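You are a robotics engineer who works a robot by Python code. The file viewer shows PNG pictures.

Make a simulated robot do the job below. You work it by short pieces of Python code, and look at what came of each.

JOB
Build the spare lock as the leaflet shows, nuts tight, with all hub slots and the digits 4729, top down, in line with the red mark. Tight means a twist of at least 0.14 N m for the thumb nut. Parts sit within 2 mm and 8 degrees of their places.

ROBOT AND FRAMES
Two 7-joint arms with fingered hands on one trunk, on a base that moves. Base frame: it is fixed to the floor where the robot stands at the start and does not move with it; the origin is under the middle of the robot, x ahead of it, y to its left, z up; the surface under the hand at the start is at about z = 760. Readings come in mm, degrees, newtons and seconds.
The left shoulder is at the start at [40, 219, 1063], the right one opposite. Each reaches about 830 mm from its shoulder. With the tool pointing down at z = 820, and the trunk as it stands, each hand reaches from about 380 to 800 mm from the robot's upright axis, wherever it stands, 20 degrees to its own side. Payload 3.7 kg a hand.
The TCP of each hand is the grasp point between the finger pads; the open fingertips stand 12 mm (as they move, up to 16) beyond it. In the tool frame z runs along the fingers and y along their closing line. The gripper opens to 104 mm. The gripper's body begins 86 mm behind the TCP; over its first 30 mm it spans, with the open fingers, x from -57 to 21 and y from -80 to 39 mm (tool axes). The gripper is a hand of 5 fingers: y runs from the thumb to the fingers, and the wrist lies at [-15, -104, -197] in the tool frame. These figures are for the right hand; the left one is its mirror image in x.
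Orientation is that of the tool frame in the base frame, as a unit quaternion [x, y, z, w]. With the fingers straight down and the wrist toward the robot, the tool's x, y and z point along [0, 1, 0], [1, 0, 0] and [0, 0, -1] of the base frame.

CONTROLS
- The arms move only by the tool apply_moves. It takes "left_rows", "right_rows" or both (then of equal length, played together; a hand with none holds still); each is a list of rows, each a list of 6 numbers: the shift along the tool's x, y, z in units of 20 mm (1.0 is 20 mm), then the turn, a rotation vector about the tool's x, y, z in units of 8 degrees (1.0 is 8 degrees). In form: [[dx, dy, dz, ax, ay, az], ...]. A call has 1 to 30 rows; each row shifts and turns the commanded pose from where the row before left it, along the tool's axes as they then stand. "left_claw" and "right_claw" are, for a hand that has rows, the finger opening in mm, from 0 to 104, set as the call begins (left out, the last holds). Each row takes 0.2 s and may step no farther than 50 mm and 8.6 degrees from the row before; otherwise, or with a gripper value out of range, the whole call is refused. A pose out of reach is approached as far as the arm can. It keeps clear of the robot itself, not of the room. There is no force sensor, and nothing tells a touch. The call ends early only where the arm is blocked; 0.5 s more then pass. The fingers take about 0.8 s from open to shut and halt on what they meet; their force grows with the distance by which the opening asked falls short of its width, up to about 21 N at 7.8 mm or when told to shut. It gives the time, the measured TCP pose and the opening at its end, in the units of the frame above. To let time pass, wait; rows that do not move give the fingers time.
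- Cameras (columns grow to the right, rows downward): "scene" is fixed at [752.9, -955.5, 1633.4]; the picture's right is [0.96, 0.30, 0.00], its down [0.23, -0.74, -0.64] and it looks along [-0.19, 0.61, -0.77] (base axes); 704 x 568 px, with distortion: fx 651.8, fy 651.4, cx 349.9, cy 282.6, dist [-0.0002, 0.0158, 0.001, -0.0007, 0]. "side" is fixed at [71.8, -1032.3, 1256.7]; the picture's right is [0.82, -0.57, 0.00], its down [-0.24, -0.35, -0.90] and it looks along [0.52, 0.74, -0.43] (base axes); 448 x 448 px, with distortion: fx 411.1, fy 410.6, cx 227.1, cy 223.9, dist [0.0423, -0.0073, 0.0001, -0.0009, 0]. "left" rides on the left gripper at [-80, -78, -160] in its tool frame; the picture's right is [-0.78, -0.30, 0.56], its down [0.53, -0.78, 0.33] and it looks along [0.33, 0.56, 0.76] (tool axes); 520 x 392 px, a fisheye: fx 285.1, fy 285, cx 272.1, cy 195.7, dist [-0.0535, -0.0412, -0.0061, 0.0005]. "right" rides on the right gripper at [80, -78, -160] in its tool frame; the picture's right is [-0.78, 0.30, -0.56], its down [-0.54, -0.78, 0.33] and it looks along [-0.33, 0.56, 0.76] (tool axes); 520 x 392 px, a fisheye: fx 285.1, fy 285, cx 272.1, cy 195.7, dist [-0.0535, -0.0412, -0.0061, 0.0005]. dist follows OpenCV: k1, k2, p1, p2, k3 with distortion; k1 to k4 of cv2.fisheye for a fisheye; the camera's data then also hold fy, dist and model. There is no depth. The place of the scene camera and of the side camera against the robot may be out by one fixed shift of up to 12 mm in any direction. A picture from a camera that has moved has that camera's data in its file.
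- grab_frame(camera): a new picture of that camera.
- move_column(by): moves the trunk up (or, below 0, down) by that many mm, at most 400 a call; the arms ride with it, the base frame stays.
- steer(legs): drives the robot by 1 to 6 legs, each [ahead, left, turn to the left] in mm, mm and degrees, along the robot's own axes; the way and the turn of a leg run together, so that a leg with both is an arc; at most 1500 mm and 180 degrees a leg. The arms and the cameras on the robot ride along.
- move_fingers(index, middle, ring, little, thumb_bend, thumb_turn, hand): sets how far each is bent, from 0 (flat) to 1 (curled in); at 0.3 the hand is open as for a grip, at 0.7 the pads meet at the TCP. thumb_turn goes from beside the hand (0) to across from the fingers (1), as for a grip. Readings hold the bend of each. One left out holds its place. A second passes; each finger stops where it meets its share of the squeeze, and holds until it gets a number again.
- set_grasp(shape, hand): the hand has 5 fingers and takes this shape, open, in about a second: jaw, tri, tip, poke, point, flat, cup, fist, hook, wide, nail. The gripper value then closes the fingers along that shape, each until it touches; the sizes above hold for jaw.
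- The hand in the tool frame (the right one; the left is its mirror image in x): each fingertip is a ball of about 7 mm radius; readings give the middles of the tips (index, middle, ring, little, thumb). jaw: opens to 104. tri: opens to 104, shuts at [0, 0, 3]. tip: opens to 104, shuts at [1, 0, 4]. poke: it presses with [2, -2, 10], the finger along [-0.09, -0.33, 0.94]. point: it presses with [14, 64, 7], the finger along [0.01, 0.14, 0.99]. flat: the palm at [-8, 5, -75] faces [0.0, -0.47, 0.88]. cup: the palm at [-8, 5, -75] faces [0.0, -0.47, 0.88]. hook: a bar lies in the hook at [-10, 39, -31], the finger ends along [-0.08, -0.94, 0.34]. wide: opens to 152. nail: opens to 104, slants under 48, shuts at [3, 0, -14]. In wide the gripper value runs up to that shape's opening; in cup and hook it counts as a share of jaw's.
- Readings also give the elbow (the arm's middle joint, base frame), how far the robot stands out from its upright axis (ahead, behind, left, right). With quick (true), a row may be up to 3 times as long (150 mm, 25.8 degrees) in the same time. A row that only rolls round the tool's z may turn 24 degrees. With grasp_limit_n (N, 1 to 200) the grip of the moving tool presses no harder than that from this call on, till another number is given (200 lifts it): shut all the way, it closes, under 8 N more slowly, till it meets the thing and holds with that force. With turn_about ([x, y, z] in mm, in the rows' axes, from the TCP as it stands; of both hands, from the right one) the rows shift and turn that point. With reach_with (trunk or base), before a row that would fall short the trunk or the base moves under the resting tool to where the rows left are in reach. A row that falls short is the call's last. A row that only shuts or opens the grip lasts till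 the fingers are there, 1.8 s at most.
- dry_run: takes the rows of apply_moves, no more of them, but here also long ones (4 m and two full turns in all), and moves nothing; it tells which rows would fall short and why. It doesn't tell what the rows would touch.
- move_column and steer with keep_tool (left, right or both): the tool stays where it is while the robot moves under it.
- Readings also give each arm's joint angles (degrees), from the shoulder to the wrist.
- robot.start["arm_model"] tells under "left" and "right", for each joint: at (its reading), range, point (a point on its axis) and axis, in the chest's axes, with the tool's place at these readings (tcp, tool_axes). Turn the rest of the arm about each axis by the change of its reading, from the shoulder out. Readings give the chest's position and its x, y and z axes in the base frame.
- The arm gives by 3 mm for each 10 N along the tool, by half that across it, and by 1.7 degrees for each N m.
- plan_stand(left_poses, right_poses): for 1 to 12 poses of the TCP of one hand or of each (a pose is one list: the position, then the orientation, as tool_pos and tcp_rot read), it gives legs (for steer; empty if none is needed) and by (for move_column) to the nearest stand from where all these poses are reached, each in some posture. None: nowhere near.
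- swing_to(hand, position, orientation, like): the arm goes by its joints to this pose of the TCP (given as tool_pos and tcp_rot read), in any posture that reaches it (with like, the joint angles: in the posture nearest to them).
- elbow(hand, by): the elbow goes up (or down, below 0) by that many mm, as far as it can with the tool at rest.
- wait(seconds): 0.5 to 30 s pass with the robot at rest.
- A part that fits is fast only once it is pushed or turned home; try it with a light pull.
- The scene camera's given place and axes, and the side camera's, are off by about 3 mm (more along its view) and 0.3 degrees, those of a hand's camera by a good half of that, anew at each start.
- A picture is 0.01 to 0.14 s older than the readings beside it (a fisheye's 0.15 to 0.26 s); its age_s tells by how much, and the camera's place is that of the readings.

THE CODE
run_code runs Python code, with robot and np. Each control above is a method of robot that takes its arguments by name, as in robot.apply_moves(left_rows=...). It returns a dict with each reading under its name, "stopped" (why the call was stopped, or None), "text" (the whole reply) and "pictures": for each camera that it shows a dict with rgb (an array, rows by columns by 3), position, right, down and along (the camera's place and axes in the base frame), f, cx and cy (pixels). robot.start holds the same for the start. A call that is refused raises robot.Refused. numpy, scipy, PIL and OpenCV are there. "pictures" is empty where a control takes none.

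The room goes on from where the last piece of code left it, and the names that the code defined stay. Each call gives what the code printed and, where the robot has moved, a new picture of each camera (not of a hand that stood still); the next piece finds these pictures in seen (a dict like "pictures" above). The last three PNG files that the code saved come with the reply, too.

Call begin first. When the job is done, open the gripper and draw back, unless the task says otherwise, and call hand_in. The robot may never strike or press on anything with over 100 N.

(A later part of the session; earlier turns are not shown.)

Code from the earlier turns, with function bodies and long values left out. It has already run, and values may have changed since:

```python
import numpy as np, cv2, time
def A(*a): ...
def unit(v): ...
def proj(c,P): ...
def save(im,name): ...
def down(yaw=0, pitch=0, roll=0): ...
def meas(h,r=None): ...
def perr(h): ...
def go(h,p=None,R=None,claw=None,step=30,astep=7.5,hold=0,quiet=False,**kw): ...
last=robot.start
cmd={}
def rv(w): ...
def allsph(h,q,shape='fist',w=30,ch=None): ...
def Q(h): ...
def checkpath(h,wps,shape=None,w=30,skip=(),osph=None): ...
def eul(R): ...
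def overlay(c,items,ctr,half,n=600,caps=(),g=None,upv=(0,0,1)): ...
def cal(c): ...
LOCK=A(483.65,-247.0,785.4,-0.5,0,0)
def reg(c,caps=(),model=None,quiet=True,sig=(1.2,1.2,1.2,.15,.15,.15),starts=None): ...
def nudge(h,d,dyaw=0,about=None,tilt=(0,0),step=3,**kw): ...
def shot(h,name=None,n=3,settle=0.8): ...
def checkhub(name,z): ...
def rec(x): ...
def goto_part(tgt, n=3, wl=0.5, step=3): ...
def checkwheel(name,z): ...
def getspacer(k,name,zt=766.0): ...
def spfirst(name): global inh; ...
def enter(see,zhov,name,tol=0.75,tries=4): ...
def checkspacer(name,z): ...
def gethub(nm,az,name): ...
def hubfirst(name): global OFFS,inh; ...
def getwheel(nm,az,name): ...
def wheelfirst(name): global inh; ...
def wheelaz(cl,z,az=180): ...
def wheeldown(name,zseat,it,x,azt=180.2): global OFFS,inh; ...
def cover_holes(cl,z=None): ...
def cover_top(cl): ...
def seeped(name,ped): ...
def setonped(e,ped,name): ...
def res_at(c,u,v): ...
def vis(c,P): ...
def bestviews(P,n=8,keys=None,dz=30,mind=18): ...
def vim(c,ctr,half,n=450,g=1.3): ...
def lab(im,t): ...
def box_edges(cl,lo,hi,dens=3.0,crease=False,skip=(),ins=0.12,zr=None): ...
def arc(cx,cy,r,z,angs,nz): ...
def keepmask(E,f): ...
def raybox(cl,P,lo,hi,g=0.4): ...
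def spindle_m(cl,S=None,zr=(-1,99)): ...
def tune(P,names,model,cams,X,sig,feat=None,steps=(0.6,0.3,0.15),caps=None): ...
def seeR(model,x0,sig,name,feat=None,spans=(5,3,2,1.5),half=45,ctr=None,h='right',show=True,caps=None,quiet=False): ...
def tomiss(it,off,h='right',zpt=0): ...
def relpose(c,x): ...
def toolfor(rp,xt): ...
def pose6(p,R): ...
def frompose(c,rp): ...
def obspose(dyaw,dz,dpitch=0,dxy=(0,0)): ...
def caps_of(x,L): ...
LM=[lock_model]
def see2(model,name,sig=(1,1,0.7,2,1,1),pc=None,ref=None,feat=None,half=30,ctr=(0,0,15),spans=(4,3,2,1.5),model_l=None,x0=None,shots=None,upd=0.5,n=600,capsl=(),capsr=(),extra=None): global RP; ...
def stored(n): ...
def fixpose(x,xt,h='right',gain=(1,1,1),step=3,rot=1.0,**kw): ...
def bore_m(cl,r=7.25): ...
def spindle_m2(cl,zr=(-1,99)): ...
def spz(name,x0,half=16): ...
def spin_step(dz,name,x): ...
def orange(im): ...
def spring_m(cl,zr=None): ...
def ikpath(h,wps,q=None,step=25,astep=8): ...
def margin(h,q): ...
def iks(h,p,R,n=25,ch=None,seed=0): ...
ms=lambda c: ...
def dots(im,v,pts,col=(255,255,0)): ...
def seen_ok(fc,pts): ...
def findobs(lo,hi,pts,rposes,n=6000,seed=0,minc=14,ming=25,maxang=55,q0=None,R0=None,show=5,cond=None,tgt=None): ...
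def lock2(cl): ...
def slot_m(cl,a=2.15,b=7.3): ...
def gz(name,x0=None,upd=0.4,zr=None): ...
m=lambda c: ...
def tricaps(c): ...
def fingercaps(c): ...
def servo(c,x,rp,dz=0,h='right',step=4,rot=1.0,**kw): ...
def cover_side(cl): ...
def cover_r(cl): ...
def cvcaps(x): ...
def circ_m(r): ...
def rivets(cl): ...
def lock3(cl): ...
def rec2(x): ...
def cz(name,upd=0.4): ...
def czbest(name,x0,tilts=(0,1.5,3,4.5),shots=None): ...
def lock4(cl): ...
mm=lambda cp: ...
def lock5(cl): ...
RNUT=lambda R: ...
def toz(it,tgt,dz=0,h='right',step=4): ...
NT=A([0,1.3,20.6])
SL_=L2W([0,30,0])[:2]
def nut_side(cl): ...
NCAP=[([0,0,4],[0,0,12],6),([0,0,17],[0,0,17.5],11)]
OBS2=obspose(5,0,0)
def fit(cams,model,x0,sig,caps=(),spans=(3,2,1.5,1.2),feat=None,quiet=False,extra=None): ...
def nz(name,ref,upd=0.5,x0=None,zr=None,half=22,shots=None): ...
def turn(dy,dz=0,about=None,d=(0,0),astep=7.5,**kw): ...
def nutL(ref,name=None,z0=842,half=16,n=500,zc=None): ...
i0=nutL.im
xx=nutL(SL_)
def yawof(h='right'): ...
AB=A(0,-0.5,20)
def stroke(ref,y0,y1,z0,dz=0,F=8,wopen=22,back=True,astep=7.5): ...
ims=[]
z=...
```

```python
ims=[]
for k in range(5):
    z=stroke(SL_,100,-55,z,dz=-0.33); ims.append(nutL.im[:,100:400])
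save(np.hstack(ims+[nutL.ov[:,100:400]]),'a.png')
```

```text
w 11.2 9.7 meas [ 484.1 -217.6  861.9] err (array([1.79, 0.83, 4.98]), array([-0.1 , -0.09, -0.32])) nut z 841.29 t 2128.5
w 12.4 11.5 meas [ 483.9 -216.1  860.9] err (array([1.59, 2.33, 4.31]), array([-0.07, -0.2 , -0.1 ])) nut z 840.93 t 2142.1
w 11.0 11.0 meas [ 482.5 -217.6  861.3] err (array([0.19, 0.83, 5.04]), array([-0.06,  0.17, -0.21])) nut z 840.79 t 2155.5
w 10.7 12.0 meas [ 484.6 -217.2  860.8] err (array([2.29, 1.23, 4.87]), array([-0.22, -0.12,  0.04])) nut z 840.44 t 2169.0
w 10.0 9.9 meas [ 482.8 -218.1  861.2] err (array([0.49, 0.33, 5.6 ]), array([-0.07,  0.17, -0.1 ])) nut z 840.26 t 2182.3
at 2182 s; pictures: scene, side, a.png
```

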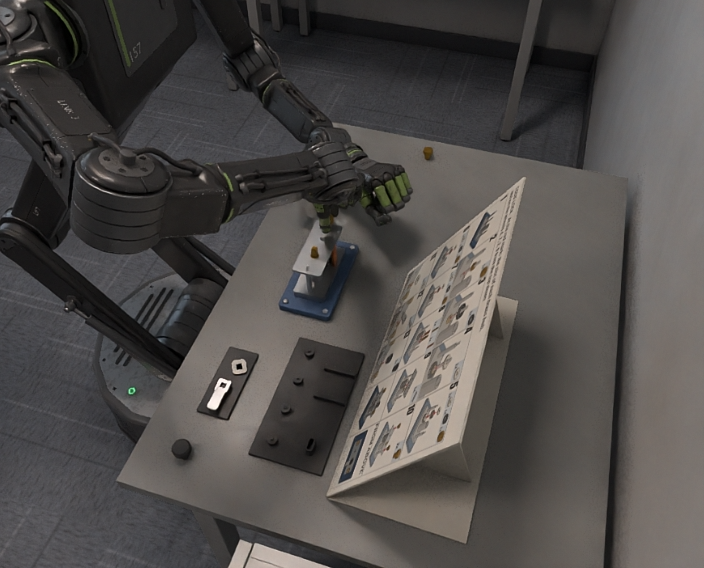

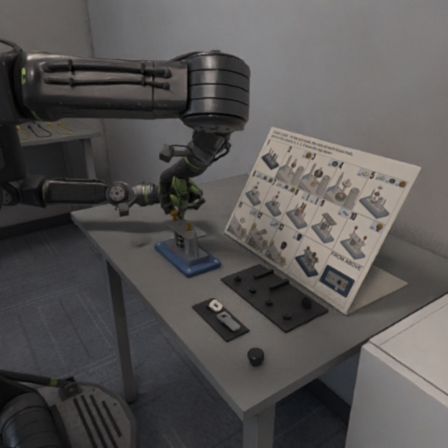

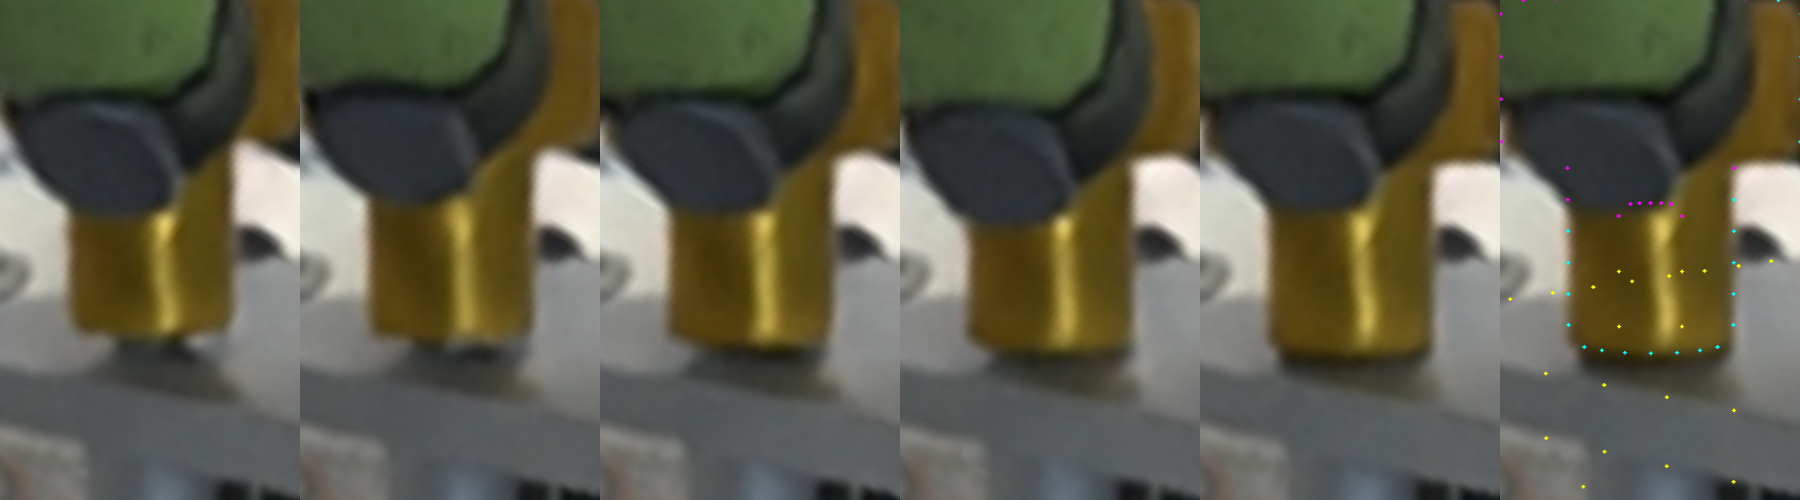

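```python
ims=[]; cs=[]
for k in range(3):
    z=stroke(SL_,100,-55,z,dz=-0.2); ims.append(nutL.im[:,100:450]); cs.append(nutL.c)
save(np.hstack(ims+[nutL.ov[:,100:450]]),'a.png')
```

```text
w 11.6 12.1 meas [ 484.1 -217.   862.2] err (array([1.79, 1.43, 6.8 ]), array([-0.07, -0.2 , -0.21])) nut z 840.01 t 2195.8
w 13.9 13.1 meas [ 483.7 -217.4  862.1] err (array([1.39, 1.03, 6.9 ]), array([-0.1 , -0.09, -0.21])) nut z 839.17 t 2209.3
w 9.0 11.0 meas [ 482.6 -220.8  861. ] err (array([ 0.29, -2.37,  6.  ]), array([-0.07,  0.17,  0.01])) nut z 839.20 t 2222.8
at 2223 s; pictures: scene, side, a.png
```

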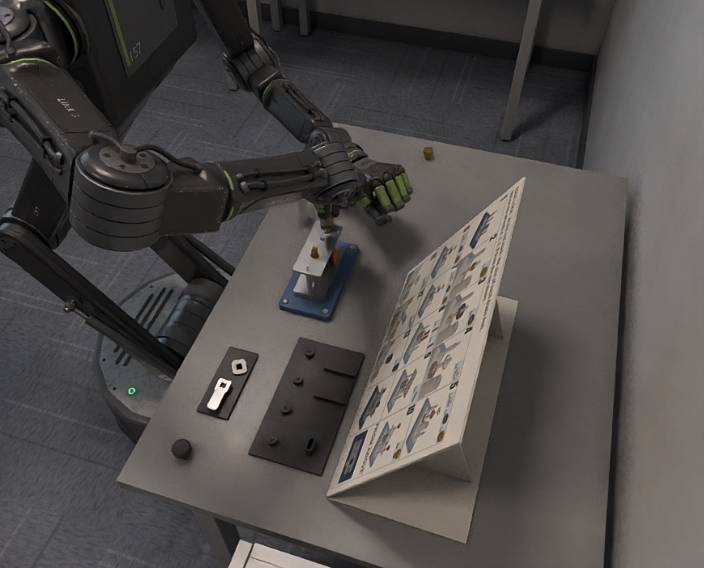

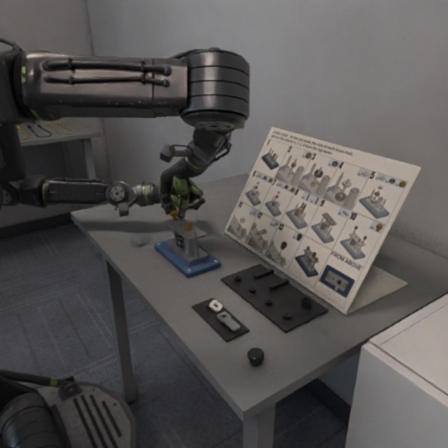

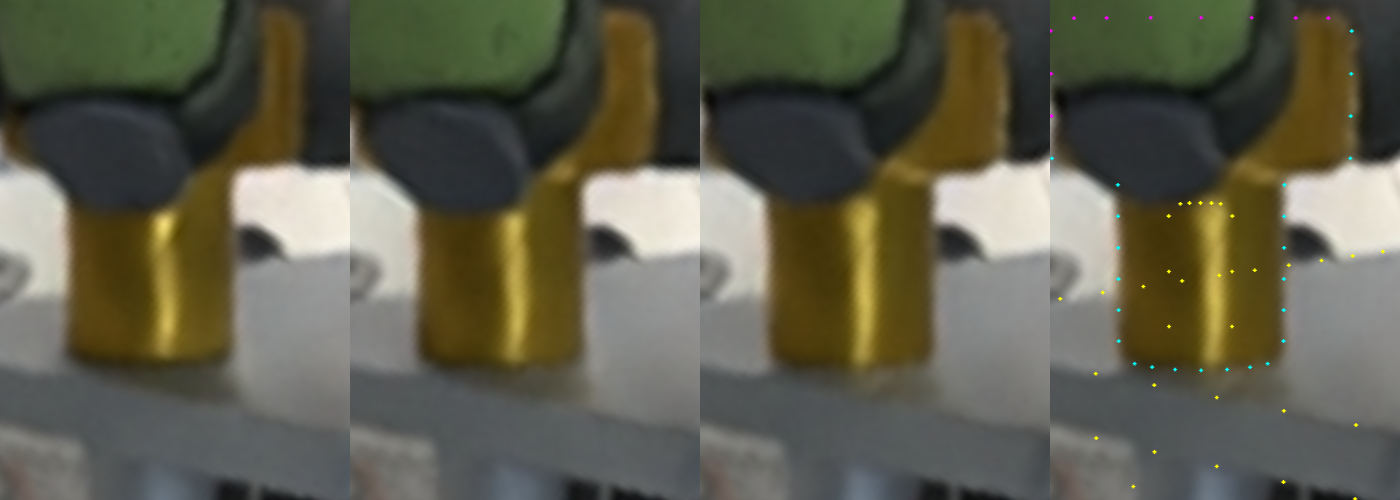

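```python
turn(-70,about=AB)
x=nz('n2f',SL_,upd=0,x0=A([*SL_,839.3,0,0,0]))
print(yawof())
```

```text
regR [-0.35 -0.33  0.32] regL [-0.98  1.14 -1.34] meas [ 485.7 -221.2  860.6] cmd [ 483.13 -218.39  855.  ] w 21.8
  part [  0.43  -0.57 839.09] az 359.7 tilt [-2.33 -2.22] res 0.54 | tool [ 3.78 -0.66 22.11] [-29.98  -0.14  -4.52]
29.999999999999496
at 2226 s; pictures: scene, right, side, a.png
```

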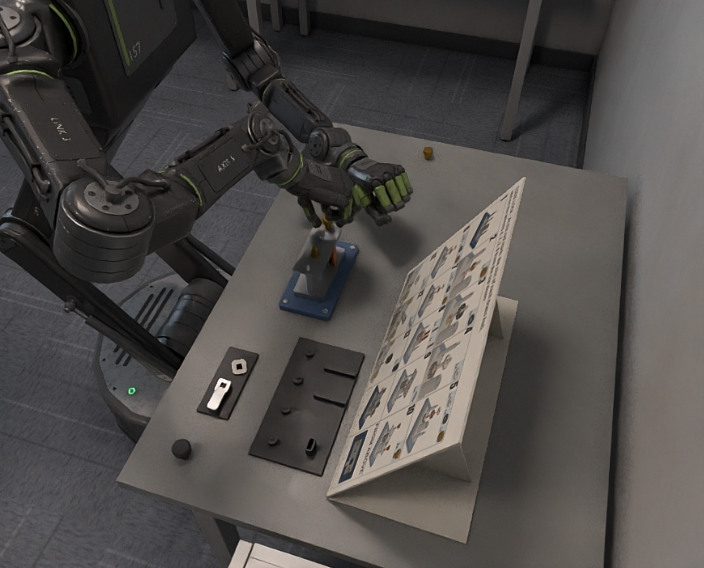

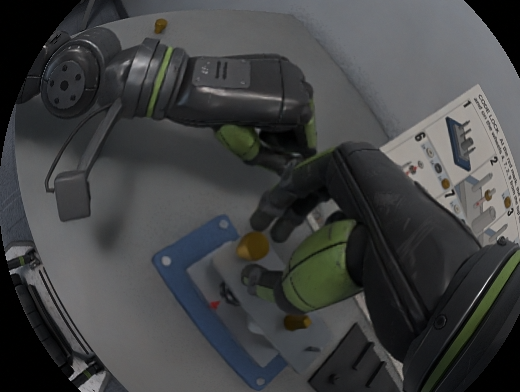

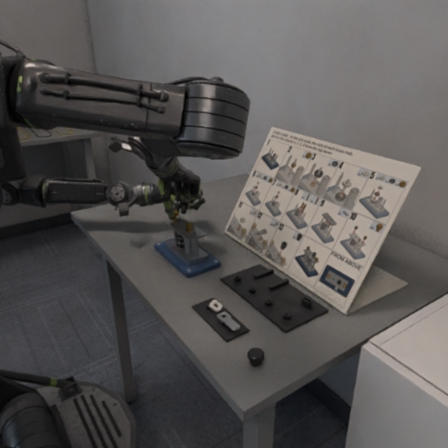

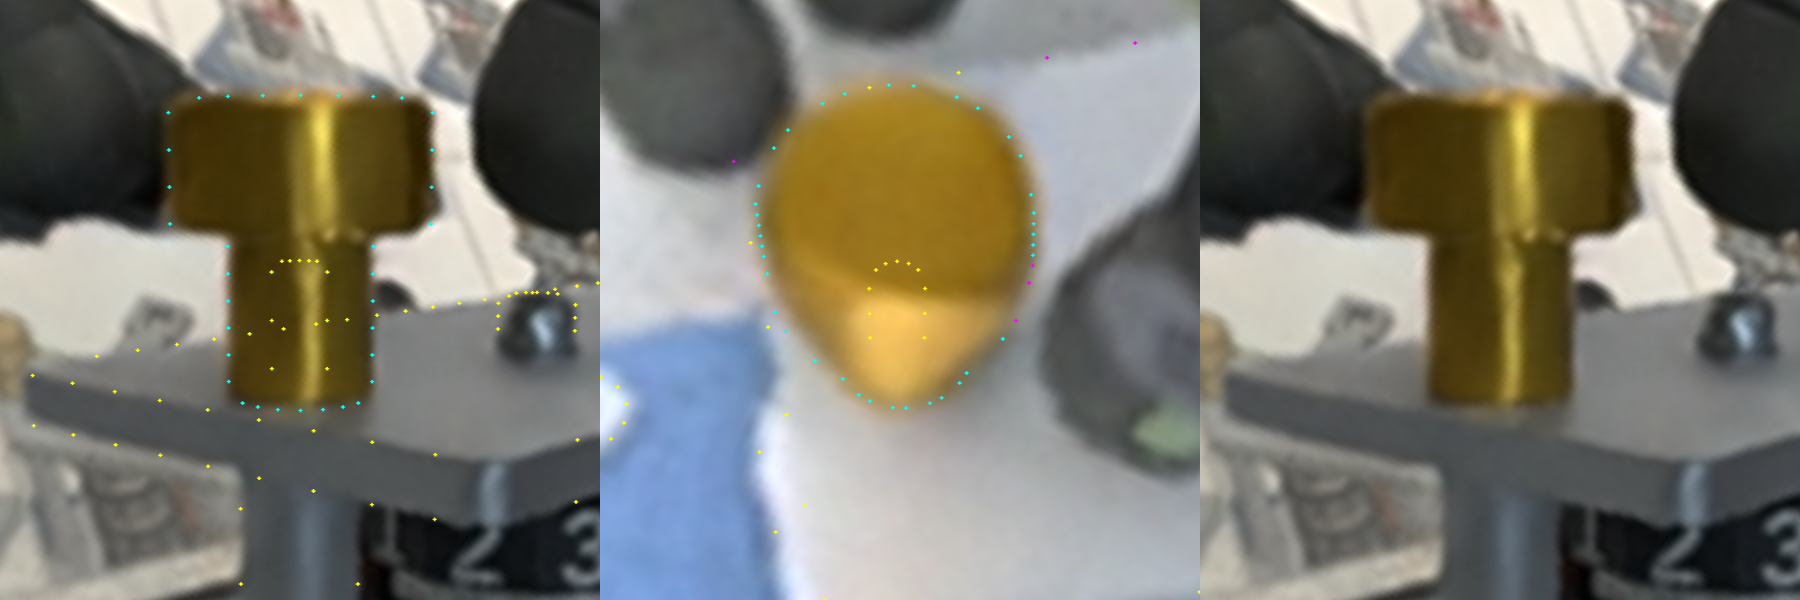

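```python
def headtool(P,name=None):
    cr=cal(shot('right',name,n=3,settle=0.6)); fc=fingercaps(cr)
    pcs=caps_of(A([P[0],P[1],P[2]-16.75,0,0,0]),NCAP)
    cr=reg(cr,caps=fc+pcs,model=LM[0]); p,R=cr['tool']; headtool.c=cr
    return R.T@(A(P)-p),R
def centre(P,tgt=(0,-0.3,3.9),n=3,tol=0.9):
    for i in range(n):
        it,R=headtool(P); d=R@(it-A(tgt))
        print('head in tool',it,'move',d,'meas',meas('right')[0])
        if np.linalg.norm(d)<tol or i==n-1: break
        nudge('right',d)
    return it
centre((*SL_,856.1))
print(cmd['right'][0],eul(meas('right')[1]),eul(cmd['right'][1]))
```

```text
head in tool [ 4.95 -0.58  5.28] move [-2.7   4.19 -1.26] meas [ 485.7 -221.2  860.5]
head in tool [-1.23  0.37  3.99] move [ 1.2  -0.73 -0.11] meas [ 482.6 -216.2  860.1]
head in tool [ 0.03 -0.68  3.66] move [-0.35 -0.17  0.24] meas [ 483.8 -216.3  858.8]
[ 481.62 -214.94  853.63] [29.73  0.73  1.48] [30.    0.99  1.68]
at 2230 s; pictures: scene, right, side
```

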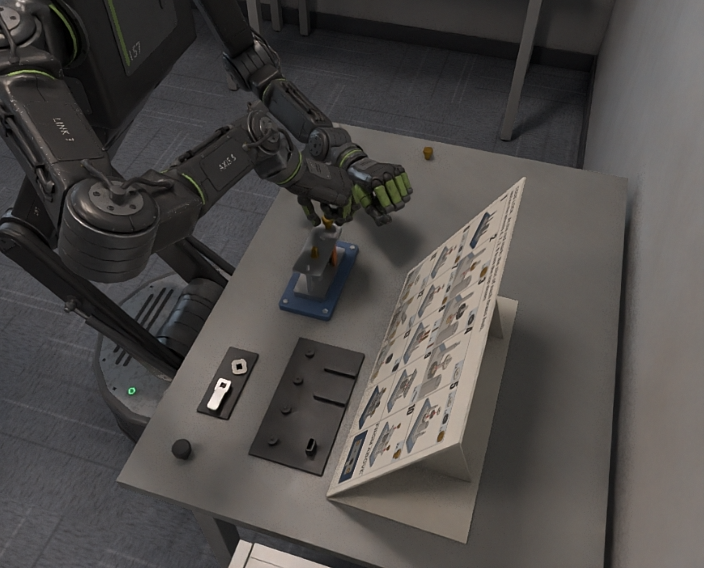

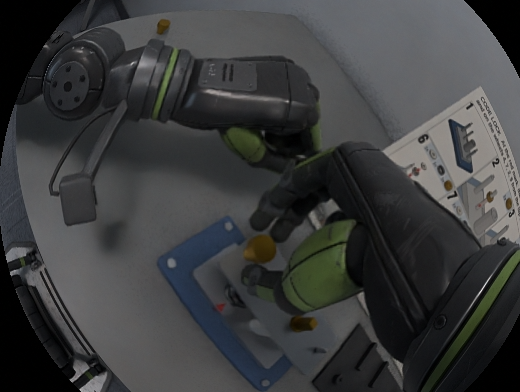

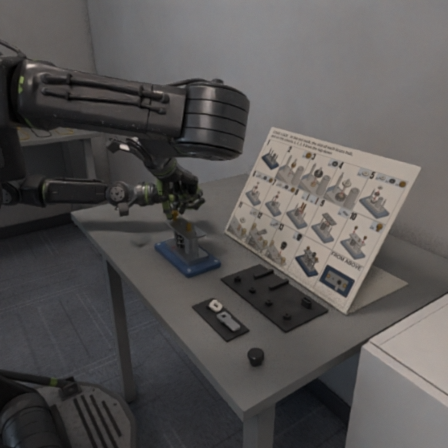

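```python
AB=A(0,-0.3,3.9)
def look_nut(ref,name=None):
    xx=nutL(ref,z0=839.3,half=14,n=500,zc=850,name=name); return nutL.im,xx[2]
def tight(ref,y0,y1,yv,F=200,n=4):
    turn(y0-yawof(),about=AB)
    go('right',claw=0,hold=3,quiet=True,grasp_limit_n=F)
    def st(): 
        t=A(last['right_fingertips'])[[0,1,4]]; print('yaw %.0f'%yawof(),'w',last['right_width'],'meas',meas('right')[0],'rot err',perr('right')[1],'tips',t[:,:2].ravel())
    st(); ims=[]
    for i in range(n):
        turn((y1-y0)/n,about=AB,astep=4); st()
    go('right',claw=22,hold=3,quiet=True)
    turn(yv-yawof(),about=AB)
    return look_nut(ref)
i0,z0=look_nut(SL_)
i1,z1=tight(SL_,60,0,30)
print(z0,z1); save(np.hstack([i0,i1]),'a.png')
```

```text
yaw 60 w 8.8 meas [ 484.3 -217.6  858.7] rot err [-0.26  0.44 -0.27] tips [  9.6  11.3  -8.5  11.1   0.1 -12.9]
yaw 45 w 7.9 meas [ 483.7 -216.7  859.3] rot err [-0.36  0.5   0.07] tips [ 10.1  10.3  -7.4  11.9  -2.7 -13.1]
yaw 30 w 7.9 meas [ 483.6 -216.6  859.4] rot err [-0.23  0.49 -0.16] tips [  8.6  10.3  -7.4  11.9  -2.1 -13.2]
yaw 15 w 8.4 meas [ 484.4 -217.2  858.8] rot err [-0.21  0.25  0.1 ] tips [  9.2  10.6  -7.4  11.9  -2.1 -13.2]
yaw 0 w 8.3 meas [ 484.3 -216.9  858.9] rot err [-0.38  0.18  0.47] tips [  9.2  10.6  -7.4  11.9  -1.6 -12.3]
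839.1664357140855 839.1819334962313
at 2242 s; pictures: scene, side, a.png
```

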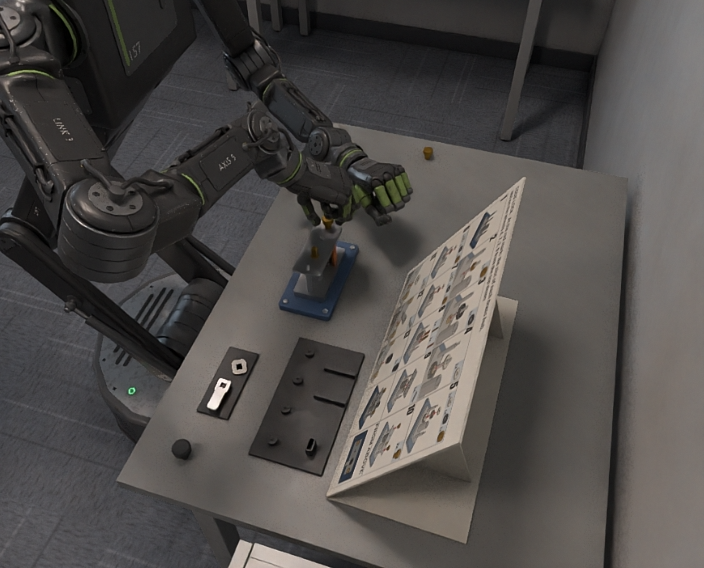

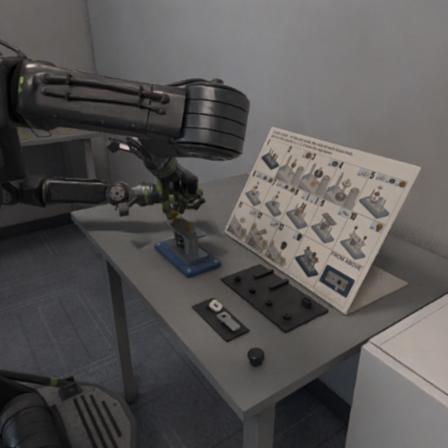

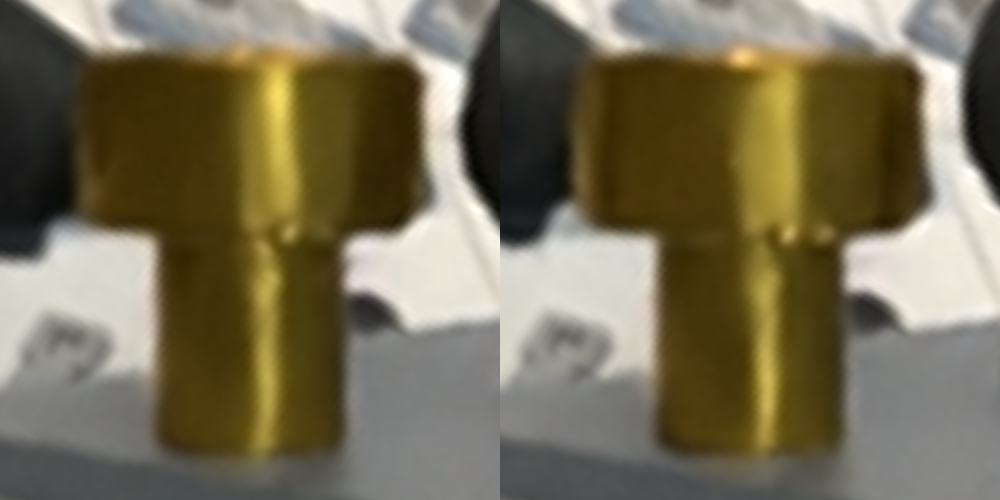

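```python
i2,z2=tight(SL_,60,0,30)
i3,z3=tight(SL_,60,0,30)
print(z2,z3); save(np.hstack([i1,i2,i3]),'a.png')
```

```text
yaw 60 w 10.3 meas [ 483.  -217.9  859.3] rot err [-0.6   0.06 -0.03] tips [  9.4  11.   -8.5  11.1  -0.3 -14.1]
yaw 45 w 10.8 meas [ 482.3 -216.8  859.5] rot err [-0.52  0.44 -0.18] tips [  8.9   9.9  -7.6  11.9  -3.4 -13.5]
yaw 30 w 9.3 meas [ 482.1 -217.1  859.6] rot err [-0.14  0.17  0.24] tips [  8.9   9.9  -7.6  11.9  -3.4 -12.1]
yaw 15 w 9.1 meas [ 482.4 -218.2  858.9] rot err [-0.39  0.39  0.36] tips [  9.7  10.1  -7.9  11.   -2.1 -12.3]
yaw 0 w 9.1 meas [ 483.8 -216.8  859.5] rot err [-0.22  0.02 -0.02] tips [  7.8  11.4  -9.8   8.3  -2.1 -12.3]
yaw 60 w 11.7 meas [ 483.2 -216.2  861. ] rot err [-0.54  0.28 -0.27] tips [  8.7  11.2  -9.8  10.2   0.1 -13.6]
yaw 45 w 11.0 meas [ 482.6 -216.8  860.6] rot err [-0.43  0.04 -0.19] tips [  9.1  10.4  -9.5  12.   -3.1 -13.5]
yaw 30 w 11.1 meas [ 482.7 -217.2  860.2] rot err [-0.16 -0.09  0.14] tips [  9.1  10.4  -8.5  11.5  -4.  -13. ]
yaw 15 w 11.0 meas [ 482.7 -216.4  860.2] rot err [-0.42 -0.02  0.19] tips [  8.9   8.9  -8.9  11.9  -5.7 -13.1]
yaw 0 w 10.8 meas [ 483.3 -216.9  859.1] rot err [-0.54  0.18  0.15] tips [ 10.7   9.9  -9.9  10.5  -2.7 -11.9]
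839.11126475764 839.11366238811
at 2265 s; pictures: scene, side, a.png
```

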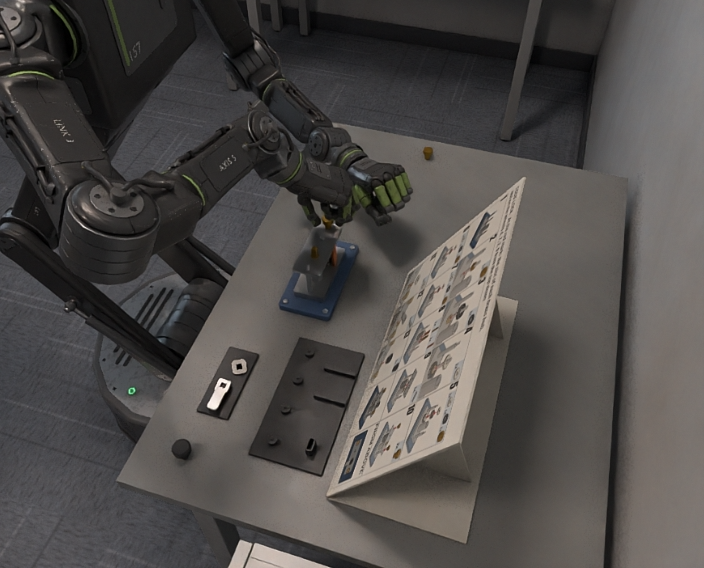

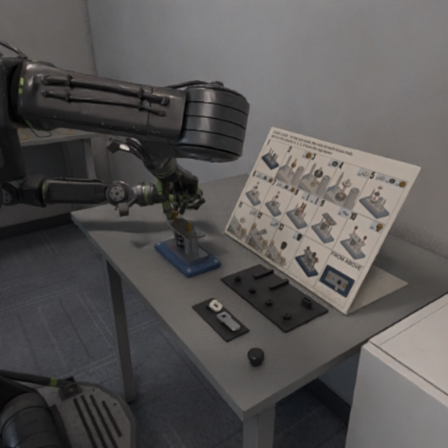

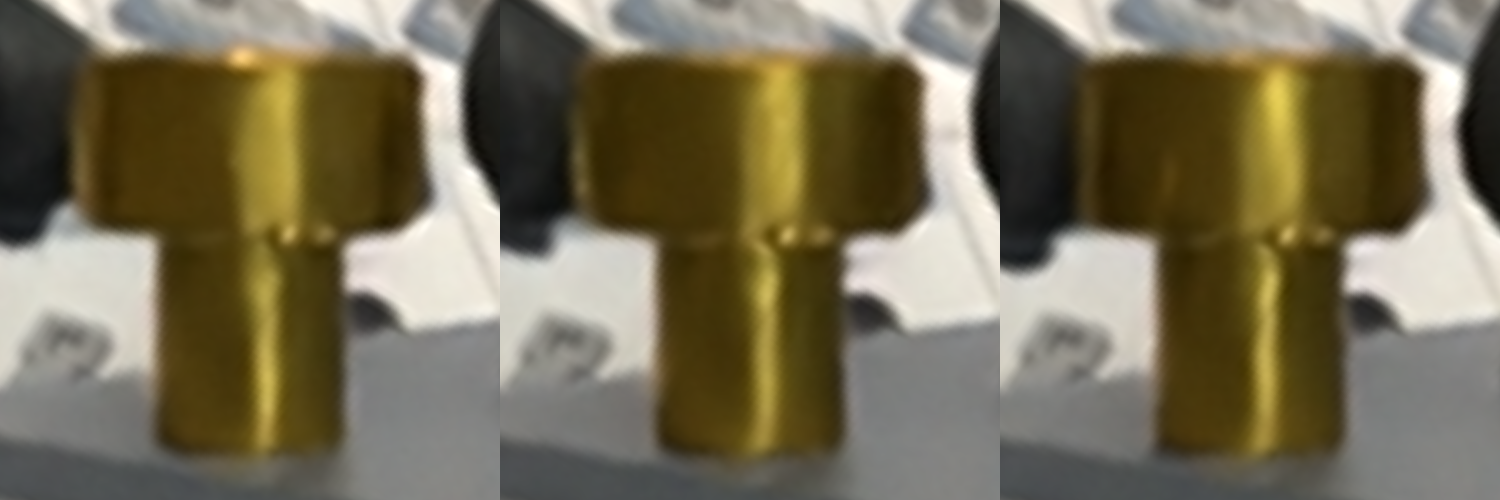

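```python
def sweep(y0,y1,n,grip,F=200,wopen=22):
    turn(y0+8-yawof(),about=AB); turn(-8,about=AB)
    if grip: go('right',claw=0,hold=3,quiet=True,grasp_limit_n=F)
    out=[]
    for i in range(n):
        turn((y1-y0)/n,about=AB); t=A(last['right_fingertips'])[[0,1,4]]
        out.append([yawof(),perr('right')[1][2],last['right_width'],*t[:,0],*t[:,1],*(meas('right')[0])])
    if grip: go('right',claw=wopen,hold=3,quiet=True)
    return np.array(out)
centre((*SL_,856.1),n=2)
a=sweep(60,0,20,False); b=sweep(60,0,20,True)
np.set_printoptions(linewidth=200)
print(a[:,1],a[3:,1].mean(),a[3:,1].std()); print(b); print(b[3:,1].mean(),b[3:,1].std(),'torque',(b[3:,1].mean()-a[3:,1].mean())/1.7)
turn(30-yawof(),about=AB); i4,z4=look_nut(SL_); print(z4); save(np.hstack([i3,i4]),'a.png')
```

```text
head in tool [ 0.31 -1.02  3.23] move [-0.77 -0.1   0.68] meas [ 483.4 -216.8  859.3]
head in tool [-0.14 -0.17  4.2 ] move [ 0.18 -0.05 -0.3 ] meas [ 483.3 -217.3  860.7]
[-0.25 -0.11 -0.05  0.04  0.07  0.09 -0.19 -0.11 -0.14 -0.27 -0.1  -0.18 -0.4   0.05 -0.06  0.   -0.09 -0.18 -0.26 -0.33] -0.12066391779073624 0.1401748053547883
[[  57.      0.11    9.8     9.3    -8.     -0.5    10.1    13.6   -13.5   483.1  -217.1   858.9 ]
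 [  54.     -0.37    8.3     9.7    -7.     -0.5     8.5    12.6   -13.5   482.1  -216.1   859.8 ]
 [  51.     -0.05    8.4    10.     -9.1    -0.5     8.2    13.2   -13.5   482.1  -216.8   860.2 ]
 [  48.      0.05    8.3    10.    -10.     -1.7     8.2    11.6   -13.4   482.1  -217.1   860.1 ]
 [  45.      0.33    7.9    10.     -9.5    -1.7     8.2    13.7   -13.4   481.9  -216.9   860.3 ]
 [  42.     -0.06    8.3    10.    -10.2    -3.2     8.2    11.9   -11.6   481.7  -215.2   859.4 ]
 [  39.      0.06    7.4    10.    -10.2    -3.2     8.2    13.4   -11.6   481.5  -215.    859.5 ]
 [  36.      0.09    7.7    10.    -10.2    -3.2     8.2    13.4   -11.6   481.4  -214.8   859.6 ]
 [  33.      0.43    7.7    10.    -10.2    -3.2     8.2    13.4   -11.6   481.3  -214.8   859.6 ]
 [  30.      0.24    8.7     8.9   -10.2     1.4     6.2    13.4   -12.2   481.   -215.    860.4 ]
 [  27.      0.32    8.2     7.9    -9.9     0.6     8.4    12.8   -11.1   481.2  -214.    859.4 ]
 [  24.      0.16    7.7     6.8    -9.     11.7     7.7    11.5    -0.9   483.5  -212.6   860.8 ]
 [  21.     -0.24    5.4     9.9    -7.4    12.1     7.1    10.9    -2.5   483.2  -213.6   861.8 ]
 [  18.     -0.19    5.4     9.7    -7.4    10.8     7.3    10.9    -1.6   483.4  -213.3   861.9 ]
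 [  15.      0.09    5.3     9.7    -7.4    10.8     7.3    10.9    -1.6   483.5  -213.1   862.  ]
 [  12.      0.17    5.5     9.7    -9.5    10.6     7.3    10.9    -2.1   484.2  -211.5   861.  ]
 [   9.     -0.1     5.4     8.4   -11.7    10.2     6.8    10.2    -0.5   486.   -212.3   862.9 ]
 [   6.      0.14    4.1     8.5   -11.7    10.2     7.1    10.2    -0.5   486.1  -212.4   863.2 ]
 [   3.      0.15    4.      8.5   -11.7    10.2     7.1    10.2    -0.5   486.2  -212.4   863.3 ]
 [  -0.      0.3     4.      8.5   -11.7    10.2     7.1    10.2    -0.5   486.5  -212.4   863.3 ]]
0.1137858907858586 0.17990066232293592 torque 0.13791165210387932
839.138625363578
at 2301 s; pictures: scene, side, a.png
```

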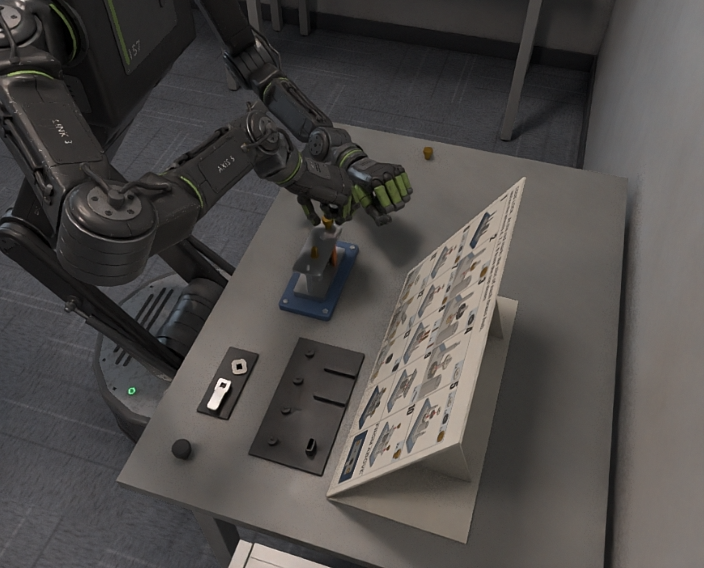

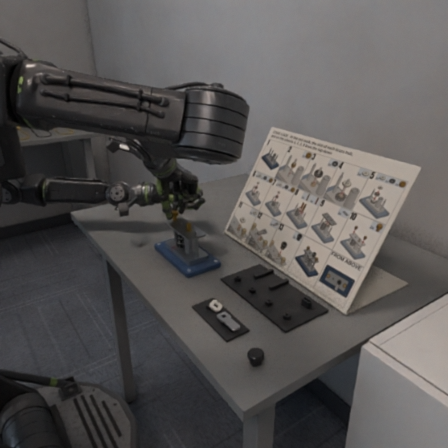

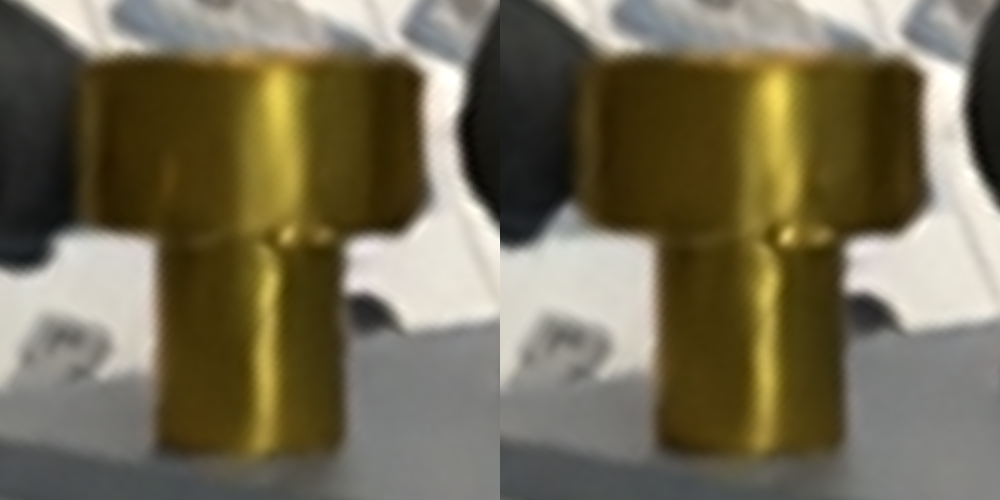

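```python
import cv2
from scipy.optimize import least_squares
KF=np.array([[285.1,0,272.1],[0,285,195.7],[0,0,1]]); DF=np.array([-0.0535,-0.0412,-0.0061,0.0005])
def rays(c,uv):
    n=cv2.fisheye.undistortPoints(np.asarray(uv,float).reshape(-1,1,2),KF,DF).reshape(-1,2)
    M=np.c_[c['right'],c['down'],c['along']]; d=np.c_[n,np.ones(len(n))]@M.T
    return d/np.linalg.norm(d,axis=1)[:,None]
def hitworld(c,uv):
    d=rays(c,uv); o=A(c['position']); P=np.zeros_like(d)
    for i,v in enumerate(d):
        best=3000
        if v[2]<-0.02:
            t=(760-o[2])/v[2]; p=o+t*v
            if 337<p[0]<988 and -703<p[1]<163: best=t
            else: best=min(best,(0-o[2])/v[2])
        n=unit(A(265,0,-155)); den=n@v
        if abs(den)>1e-6:
            t=n@(A(620,0,760)-o)/den; p=o+t*v
            if t>0 and -640<p[1]<-213 and 760<p[2]<1025: best=min(best,t)
        if v[0]>0.02: best=min(best,(1012-o[0])/v[0])
        P[i]=o+best*v
    return P
def handdelta(c0,c1,show=False):
    g0=cv2.cvtColor(np.uint8(np.clip(c0['rgb'],0,255)),cv2.COLOR_RGB2GRAY); g1=cv2.cvtColor(np.uint8(np.clip(c1['rgb'],0,255)),cv2.COLOR_RGB2GRAY)
    g1=np.uint8(np.clip(g1*(g0.mean()/g1.mean()),0,255))
    m=np.full(g0.shape,255,np.uint8); yy,xx=np.mgrid[:392,:520]; m[np.hypot(xx-272,yy-196)>255]=0
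    cv2.fillPoly(m,[np.array([(228,205),(275,150),(345,125),(400,150),(470,225),(520,225),(520,392),(380,392),(340,330),(275,330),(225,295)])],0)
    # mask left arm
    for s in allsph('left',Q('left'),last['left_shape'],last['left_width']):
        s=np.ravel(s) if not isinstance(s,tuple) else np.r_[s[0],s[1]]
        v=s[:3]-A(c0['position']); dd=np.linalg.norm(v)
        if v@A(c0['along'])>0.15*dd:
            u=np.ravel(proj(c0,s[:3]))[:2]; cv2.circle(m,(int(u[0]),int(u[1])),int(285*(s[3]+12)/dd)+6,0,-1)
    p0=cv2.goodFeaturesToTrack(g0,300,0.01,6,mask=m)
    p1,st,_=cv2.calcOpticalFlowPyrLK(g0,g1,p0,None,winSize=(13,13),maxLevel=2,criteria=(3,40,0.001))
    ok=st.ravel()==1; p0=p0[ok,0]; p1=p1[ok,0]
    P=hitworld(c0,p0); o=A(c0['position']); d1=rays(c0,p1); T=c0['tool'][0]
    def res(v):
        D=rv(v[3:]); o1=T+D@(o-T)+v[:3]; e=P-o1; e/=np.linalg.norm(e,axis=1)[:,None]
        return (285*(e@D-d1)).ravel()
    r=least_squares(res,np.zeros(6),loss='cauchy',f_scale=0.15)
    if show:
        im=np.uint8(np.clip(c0['rgb'],0,255)).copy(); e=np.linalg.norm(r.fun.reshape(-1,3),axis=1)
        for u,k in zip(p0,e): cv2.circle(im,(int(u[0]),int(u[1])),2,(0,255,0) if k<0.3 else (255,0,0),-1)
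        handdelta.im=im
    return r.x,np.median(np.linalg.norm(r.fun.reshape(-1,3),axis=1)),len(P)
s=allsph('left',Q('left'),last['left_shape'],last['left_width']); print(type(s),np.shape(s))
turn(50-yawof(),about=AB); centre((*SL_,856.1),n=3)
def twist(dy=-22,F=200,astep=4,wopen=22,grip=True):
    if grip: go('right',claw=0,hold=2,quiet=True,grasp_limit_n=F)
    turn(dy,about=AB,astep=astep); e0=perr('right')[1][2]; t=A(last['right_fingertips'])[[0,1,4]]; w=last['right_width']
    c0=shot('right',n=1,settle=0.5)
    go('right',claw=wopen,hold=3,quiet=True); e1=perr('right')[1][2]
    c1=shot('right',n=1,settle=0.5); twist.c=(c0,c1)
    d,r,n=handdelta(c0,c1,True)
    print('w',w,'tips',t[:,:2].ravel(),'err',round(e0,2),round(e1,2),'| springback',d,'res %.2f'%r,n,'torque %.3f'%(-d[5]/1.7))
    return d
d=twist(); save(handdelta.im,'a.png')
```

```text
<class 'numpy.ndarray'> (27, 4)
head in tool [-0.36 -0.5   4.48] move [ 0.14 -0.37 -0.6 ] meas [ 484.  -216.7  860.1]
w 9.2 tips [  8.9  10.  -10.3  12.6  -4.8 -12. ] err -0.18 -0.28 | springback [ 1.66 -0.82  0.91  0.02 -0.19 -0.04] res 0.10 123 torque 0.023
at 2308 s; pictures: scene, side, a.png
```

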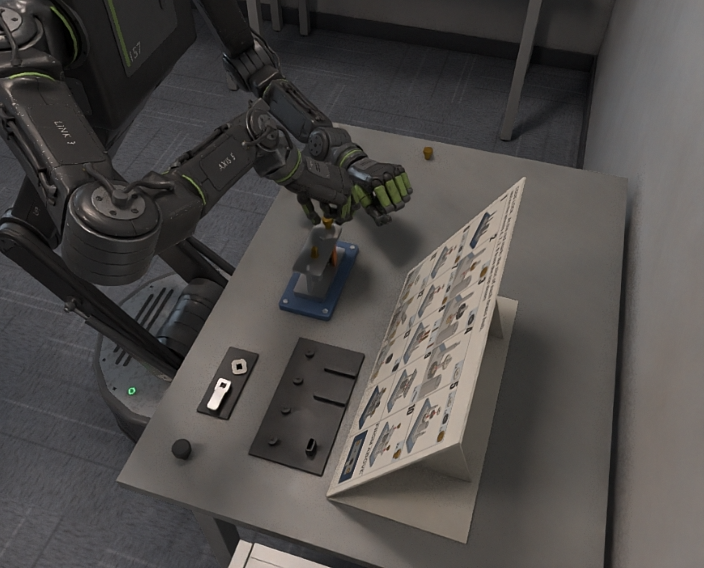

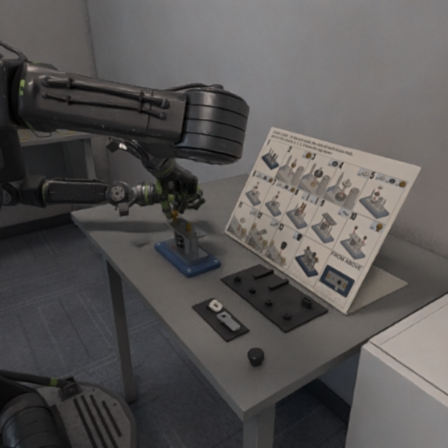

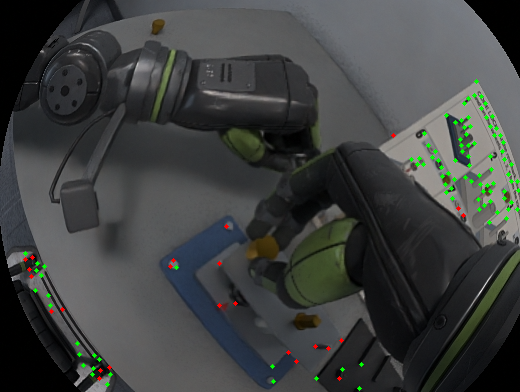

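```python
nudge('right',(0,0,6)); nudge('right',(0,0,-4))
centre((*SL_,856.1),tgt=(0,-0.3,5.6),n=3,tol=1.0)
l0=perr('right')[0][2]; z0=meas('right')[0][2]
go('right',claw=0,hold=2,quiet=True,grasp_limit_n=200)
def tipsw():
    p,R=meas('right'); return A(last['right_fingertips'])[[0,1,4]]@R.T+p
print('free lag',l0,'gripped',perr('right')[0],last['right_width'],tipsw()[:,2]); tz0=tipsw()[:,2].mean(); c0=cmd['right'][0][2]
for i in range(7):
    nudge('right',(0,0,-2)); lag=perr('right')[0][2]-l0
    print('cmd -%d'%(2*i+2),'moved %.1f'%(z0-meas('right')[0][2]),'lag %.1f'%lag,'F %.0f'%(lag/0.3),'tips z',tipsw()[:,2],'w',last['right_width'],perr('right')[0][:2])
    if tz0-tipsw()[:,2].mean()>4 or lag>10: break
i5,_=look_nut(SL_)
nudge('right',(0,0,max(lag,0)))
go('right',claw=22,hold=3,quiet=True); i6,z6=look_nut(SL_); print(meas('right')[0],z6); save(np.hstack([i5,i6]),'a.png')
```

```text
head in tool [-0.52  0.12  7.29] move [ 0.61 -0.22 -1.7 ] meas [ 483.9 -217.7  863.2]
head in tool [ 0.63 -0.3   4.97] move [-0.29  0.54  0.64] meas [ 483.6 -217.1  861.9]
free lag 7.2885853075433715 gripped [ 2.04 -1.74  6.99] 10.7 [857.67 857.35 859.27]
cmd -2 moved 0.5 lag 1.5 F 5 tips z [857.07 858.45 859.02] w 10.3 [ 2.04 -1.44]
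cmd -4 moved 2.3 lag 1.7 F 6 tips z [856.48 856.98 857.46] w 10.3 [ 2.14 -2.04]
cmd -6 moved 2.5 lag 3.5 F 12 tips z [856.3  856.79 857.23] w 10.2 [ 2.14 -2.04]
cmd -8 moved 2.8 lag 5.2 F 17 tips z [855.99 856.51 856.92] w 10.4 [ 2.34 -0.74]
cmd -10 moved 2.9 lag 7.1 F 24 tips z [855.92 856.51 856.79] w 9.5 [ 2.14 -0.24]
cmd -12 moved 3.1 lag 8.9 F 30 tips z [854.91 856.34 856.58] w 9.5 [ 2.34 -1.24]
cmd -14 moved 4.5 lag 9.5 F 32 tips z [853.55 854.37 855.17] w 9.7 [ 3.44 -0.64]
[ 485.2 -217.6  857.3] 839.1776293113152
at 2320 s; pictures: scene, right, side, a.png
```

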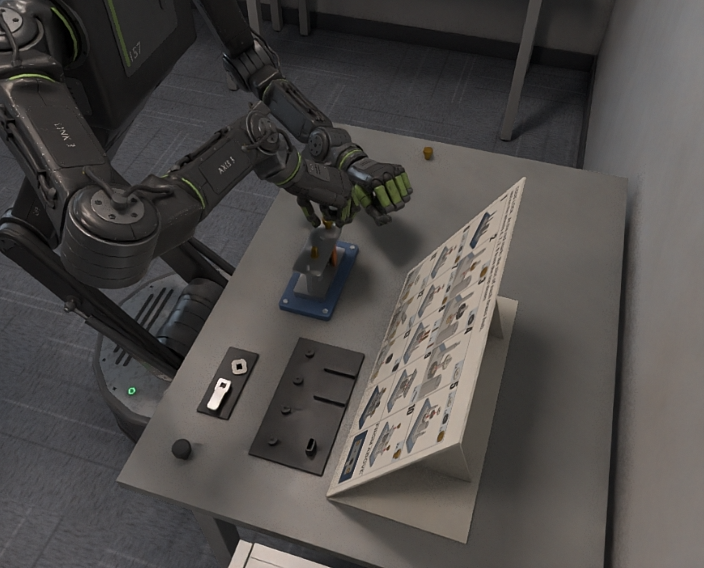

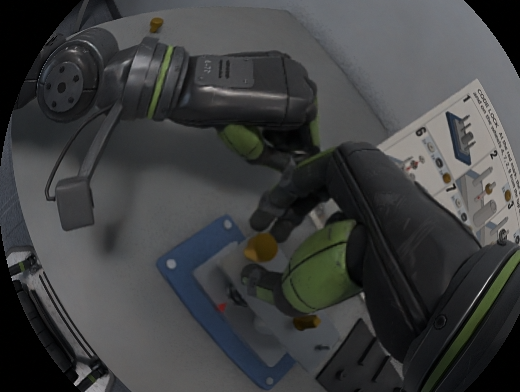

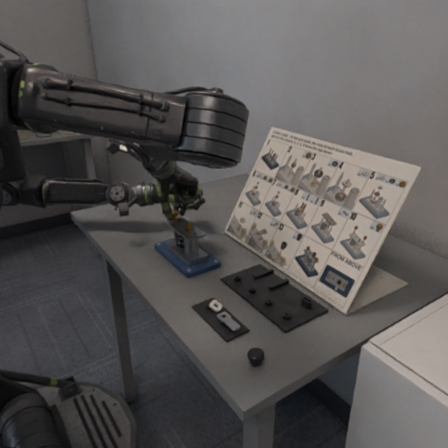

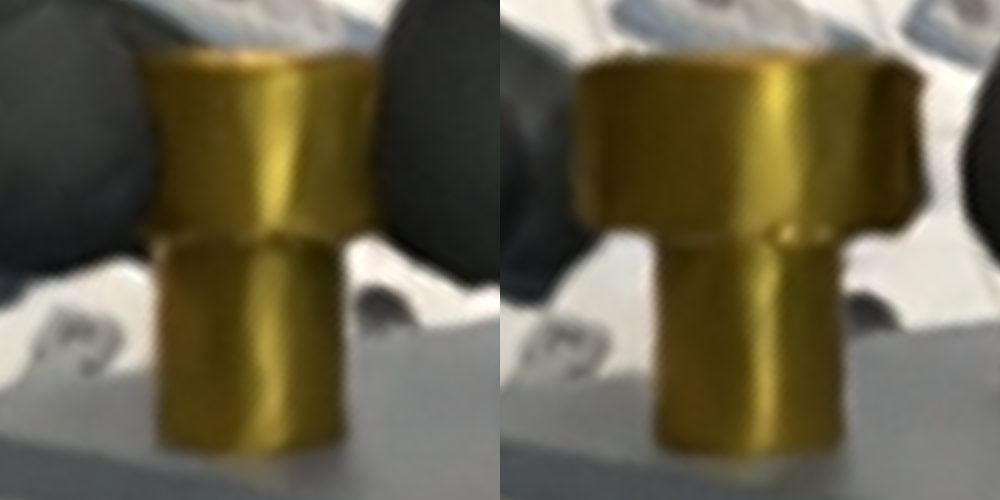

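```python
turn(50-yawof(),about=AB); centre((*SL_,856.1),n=3)
go('right',claw=0,hold=2,quiet=True,grasp_limit_n=200)
turn(-40,about=AB,astep=5); print(last['right_width'],A(last['right_fingertips'])[[0,1,4]].ravel())
go('right',claw=26,hold=3,quiet=True)
nudge('right',(0,0,45),step=10)
i7,z7=look_nut(SL_,'nutLdone'); print(z7,meas('right')[0],cmd['right'][0]); save(np.hstack([i6,i7]),'a.png')
print(NT,OBS2)
```

```text
head in tool [ 0.41 -0.61  0.53] move [-0.46 -0.03  3.38] meas [ 485.3 -217.3  856.9]
head in tool [0.54 0.25 3.34] move [-0.04  0.76  0.58] meas [ 483.5 -219.3  859.2]
head in tool [ 0.3  -0.35  4.24] move [-0.26  0.17 -0.33] meas [ 485.1 -217.1  859.9]
8.4 [  8.7   9.4   3.5 -10.6  10.9   4.1  -5.6 -13.8   2.2]
839.0817140131828 [ 485.  -216.5  905. ] [ 480.95 -214.62  899.07]
[ 0.   1.3 20.6] (array([ 589.88, -175.87,  834.04]), array([[ 0.6 ,  0.45,  0.66],
       [ 0.8 , -0.34, -0.49],
       [ 0.  ,  0.82, -0.57]]))
at 2331 s; pictures: scene, right, side, a.png
```

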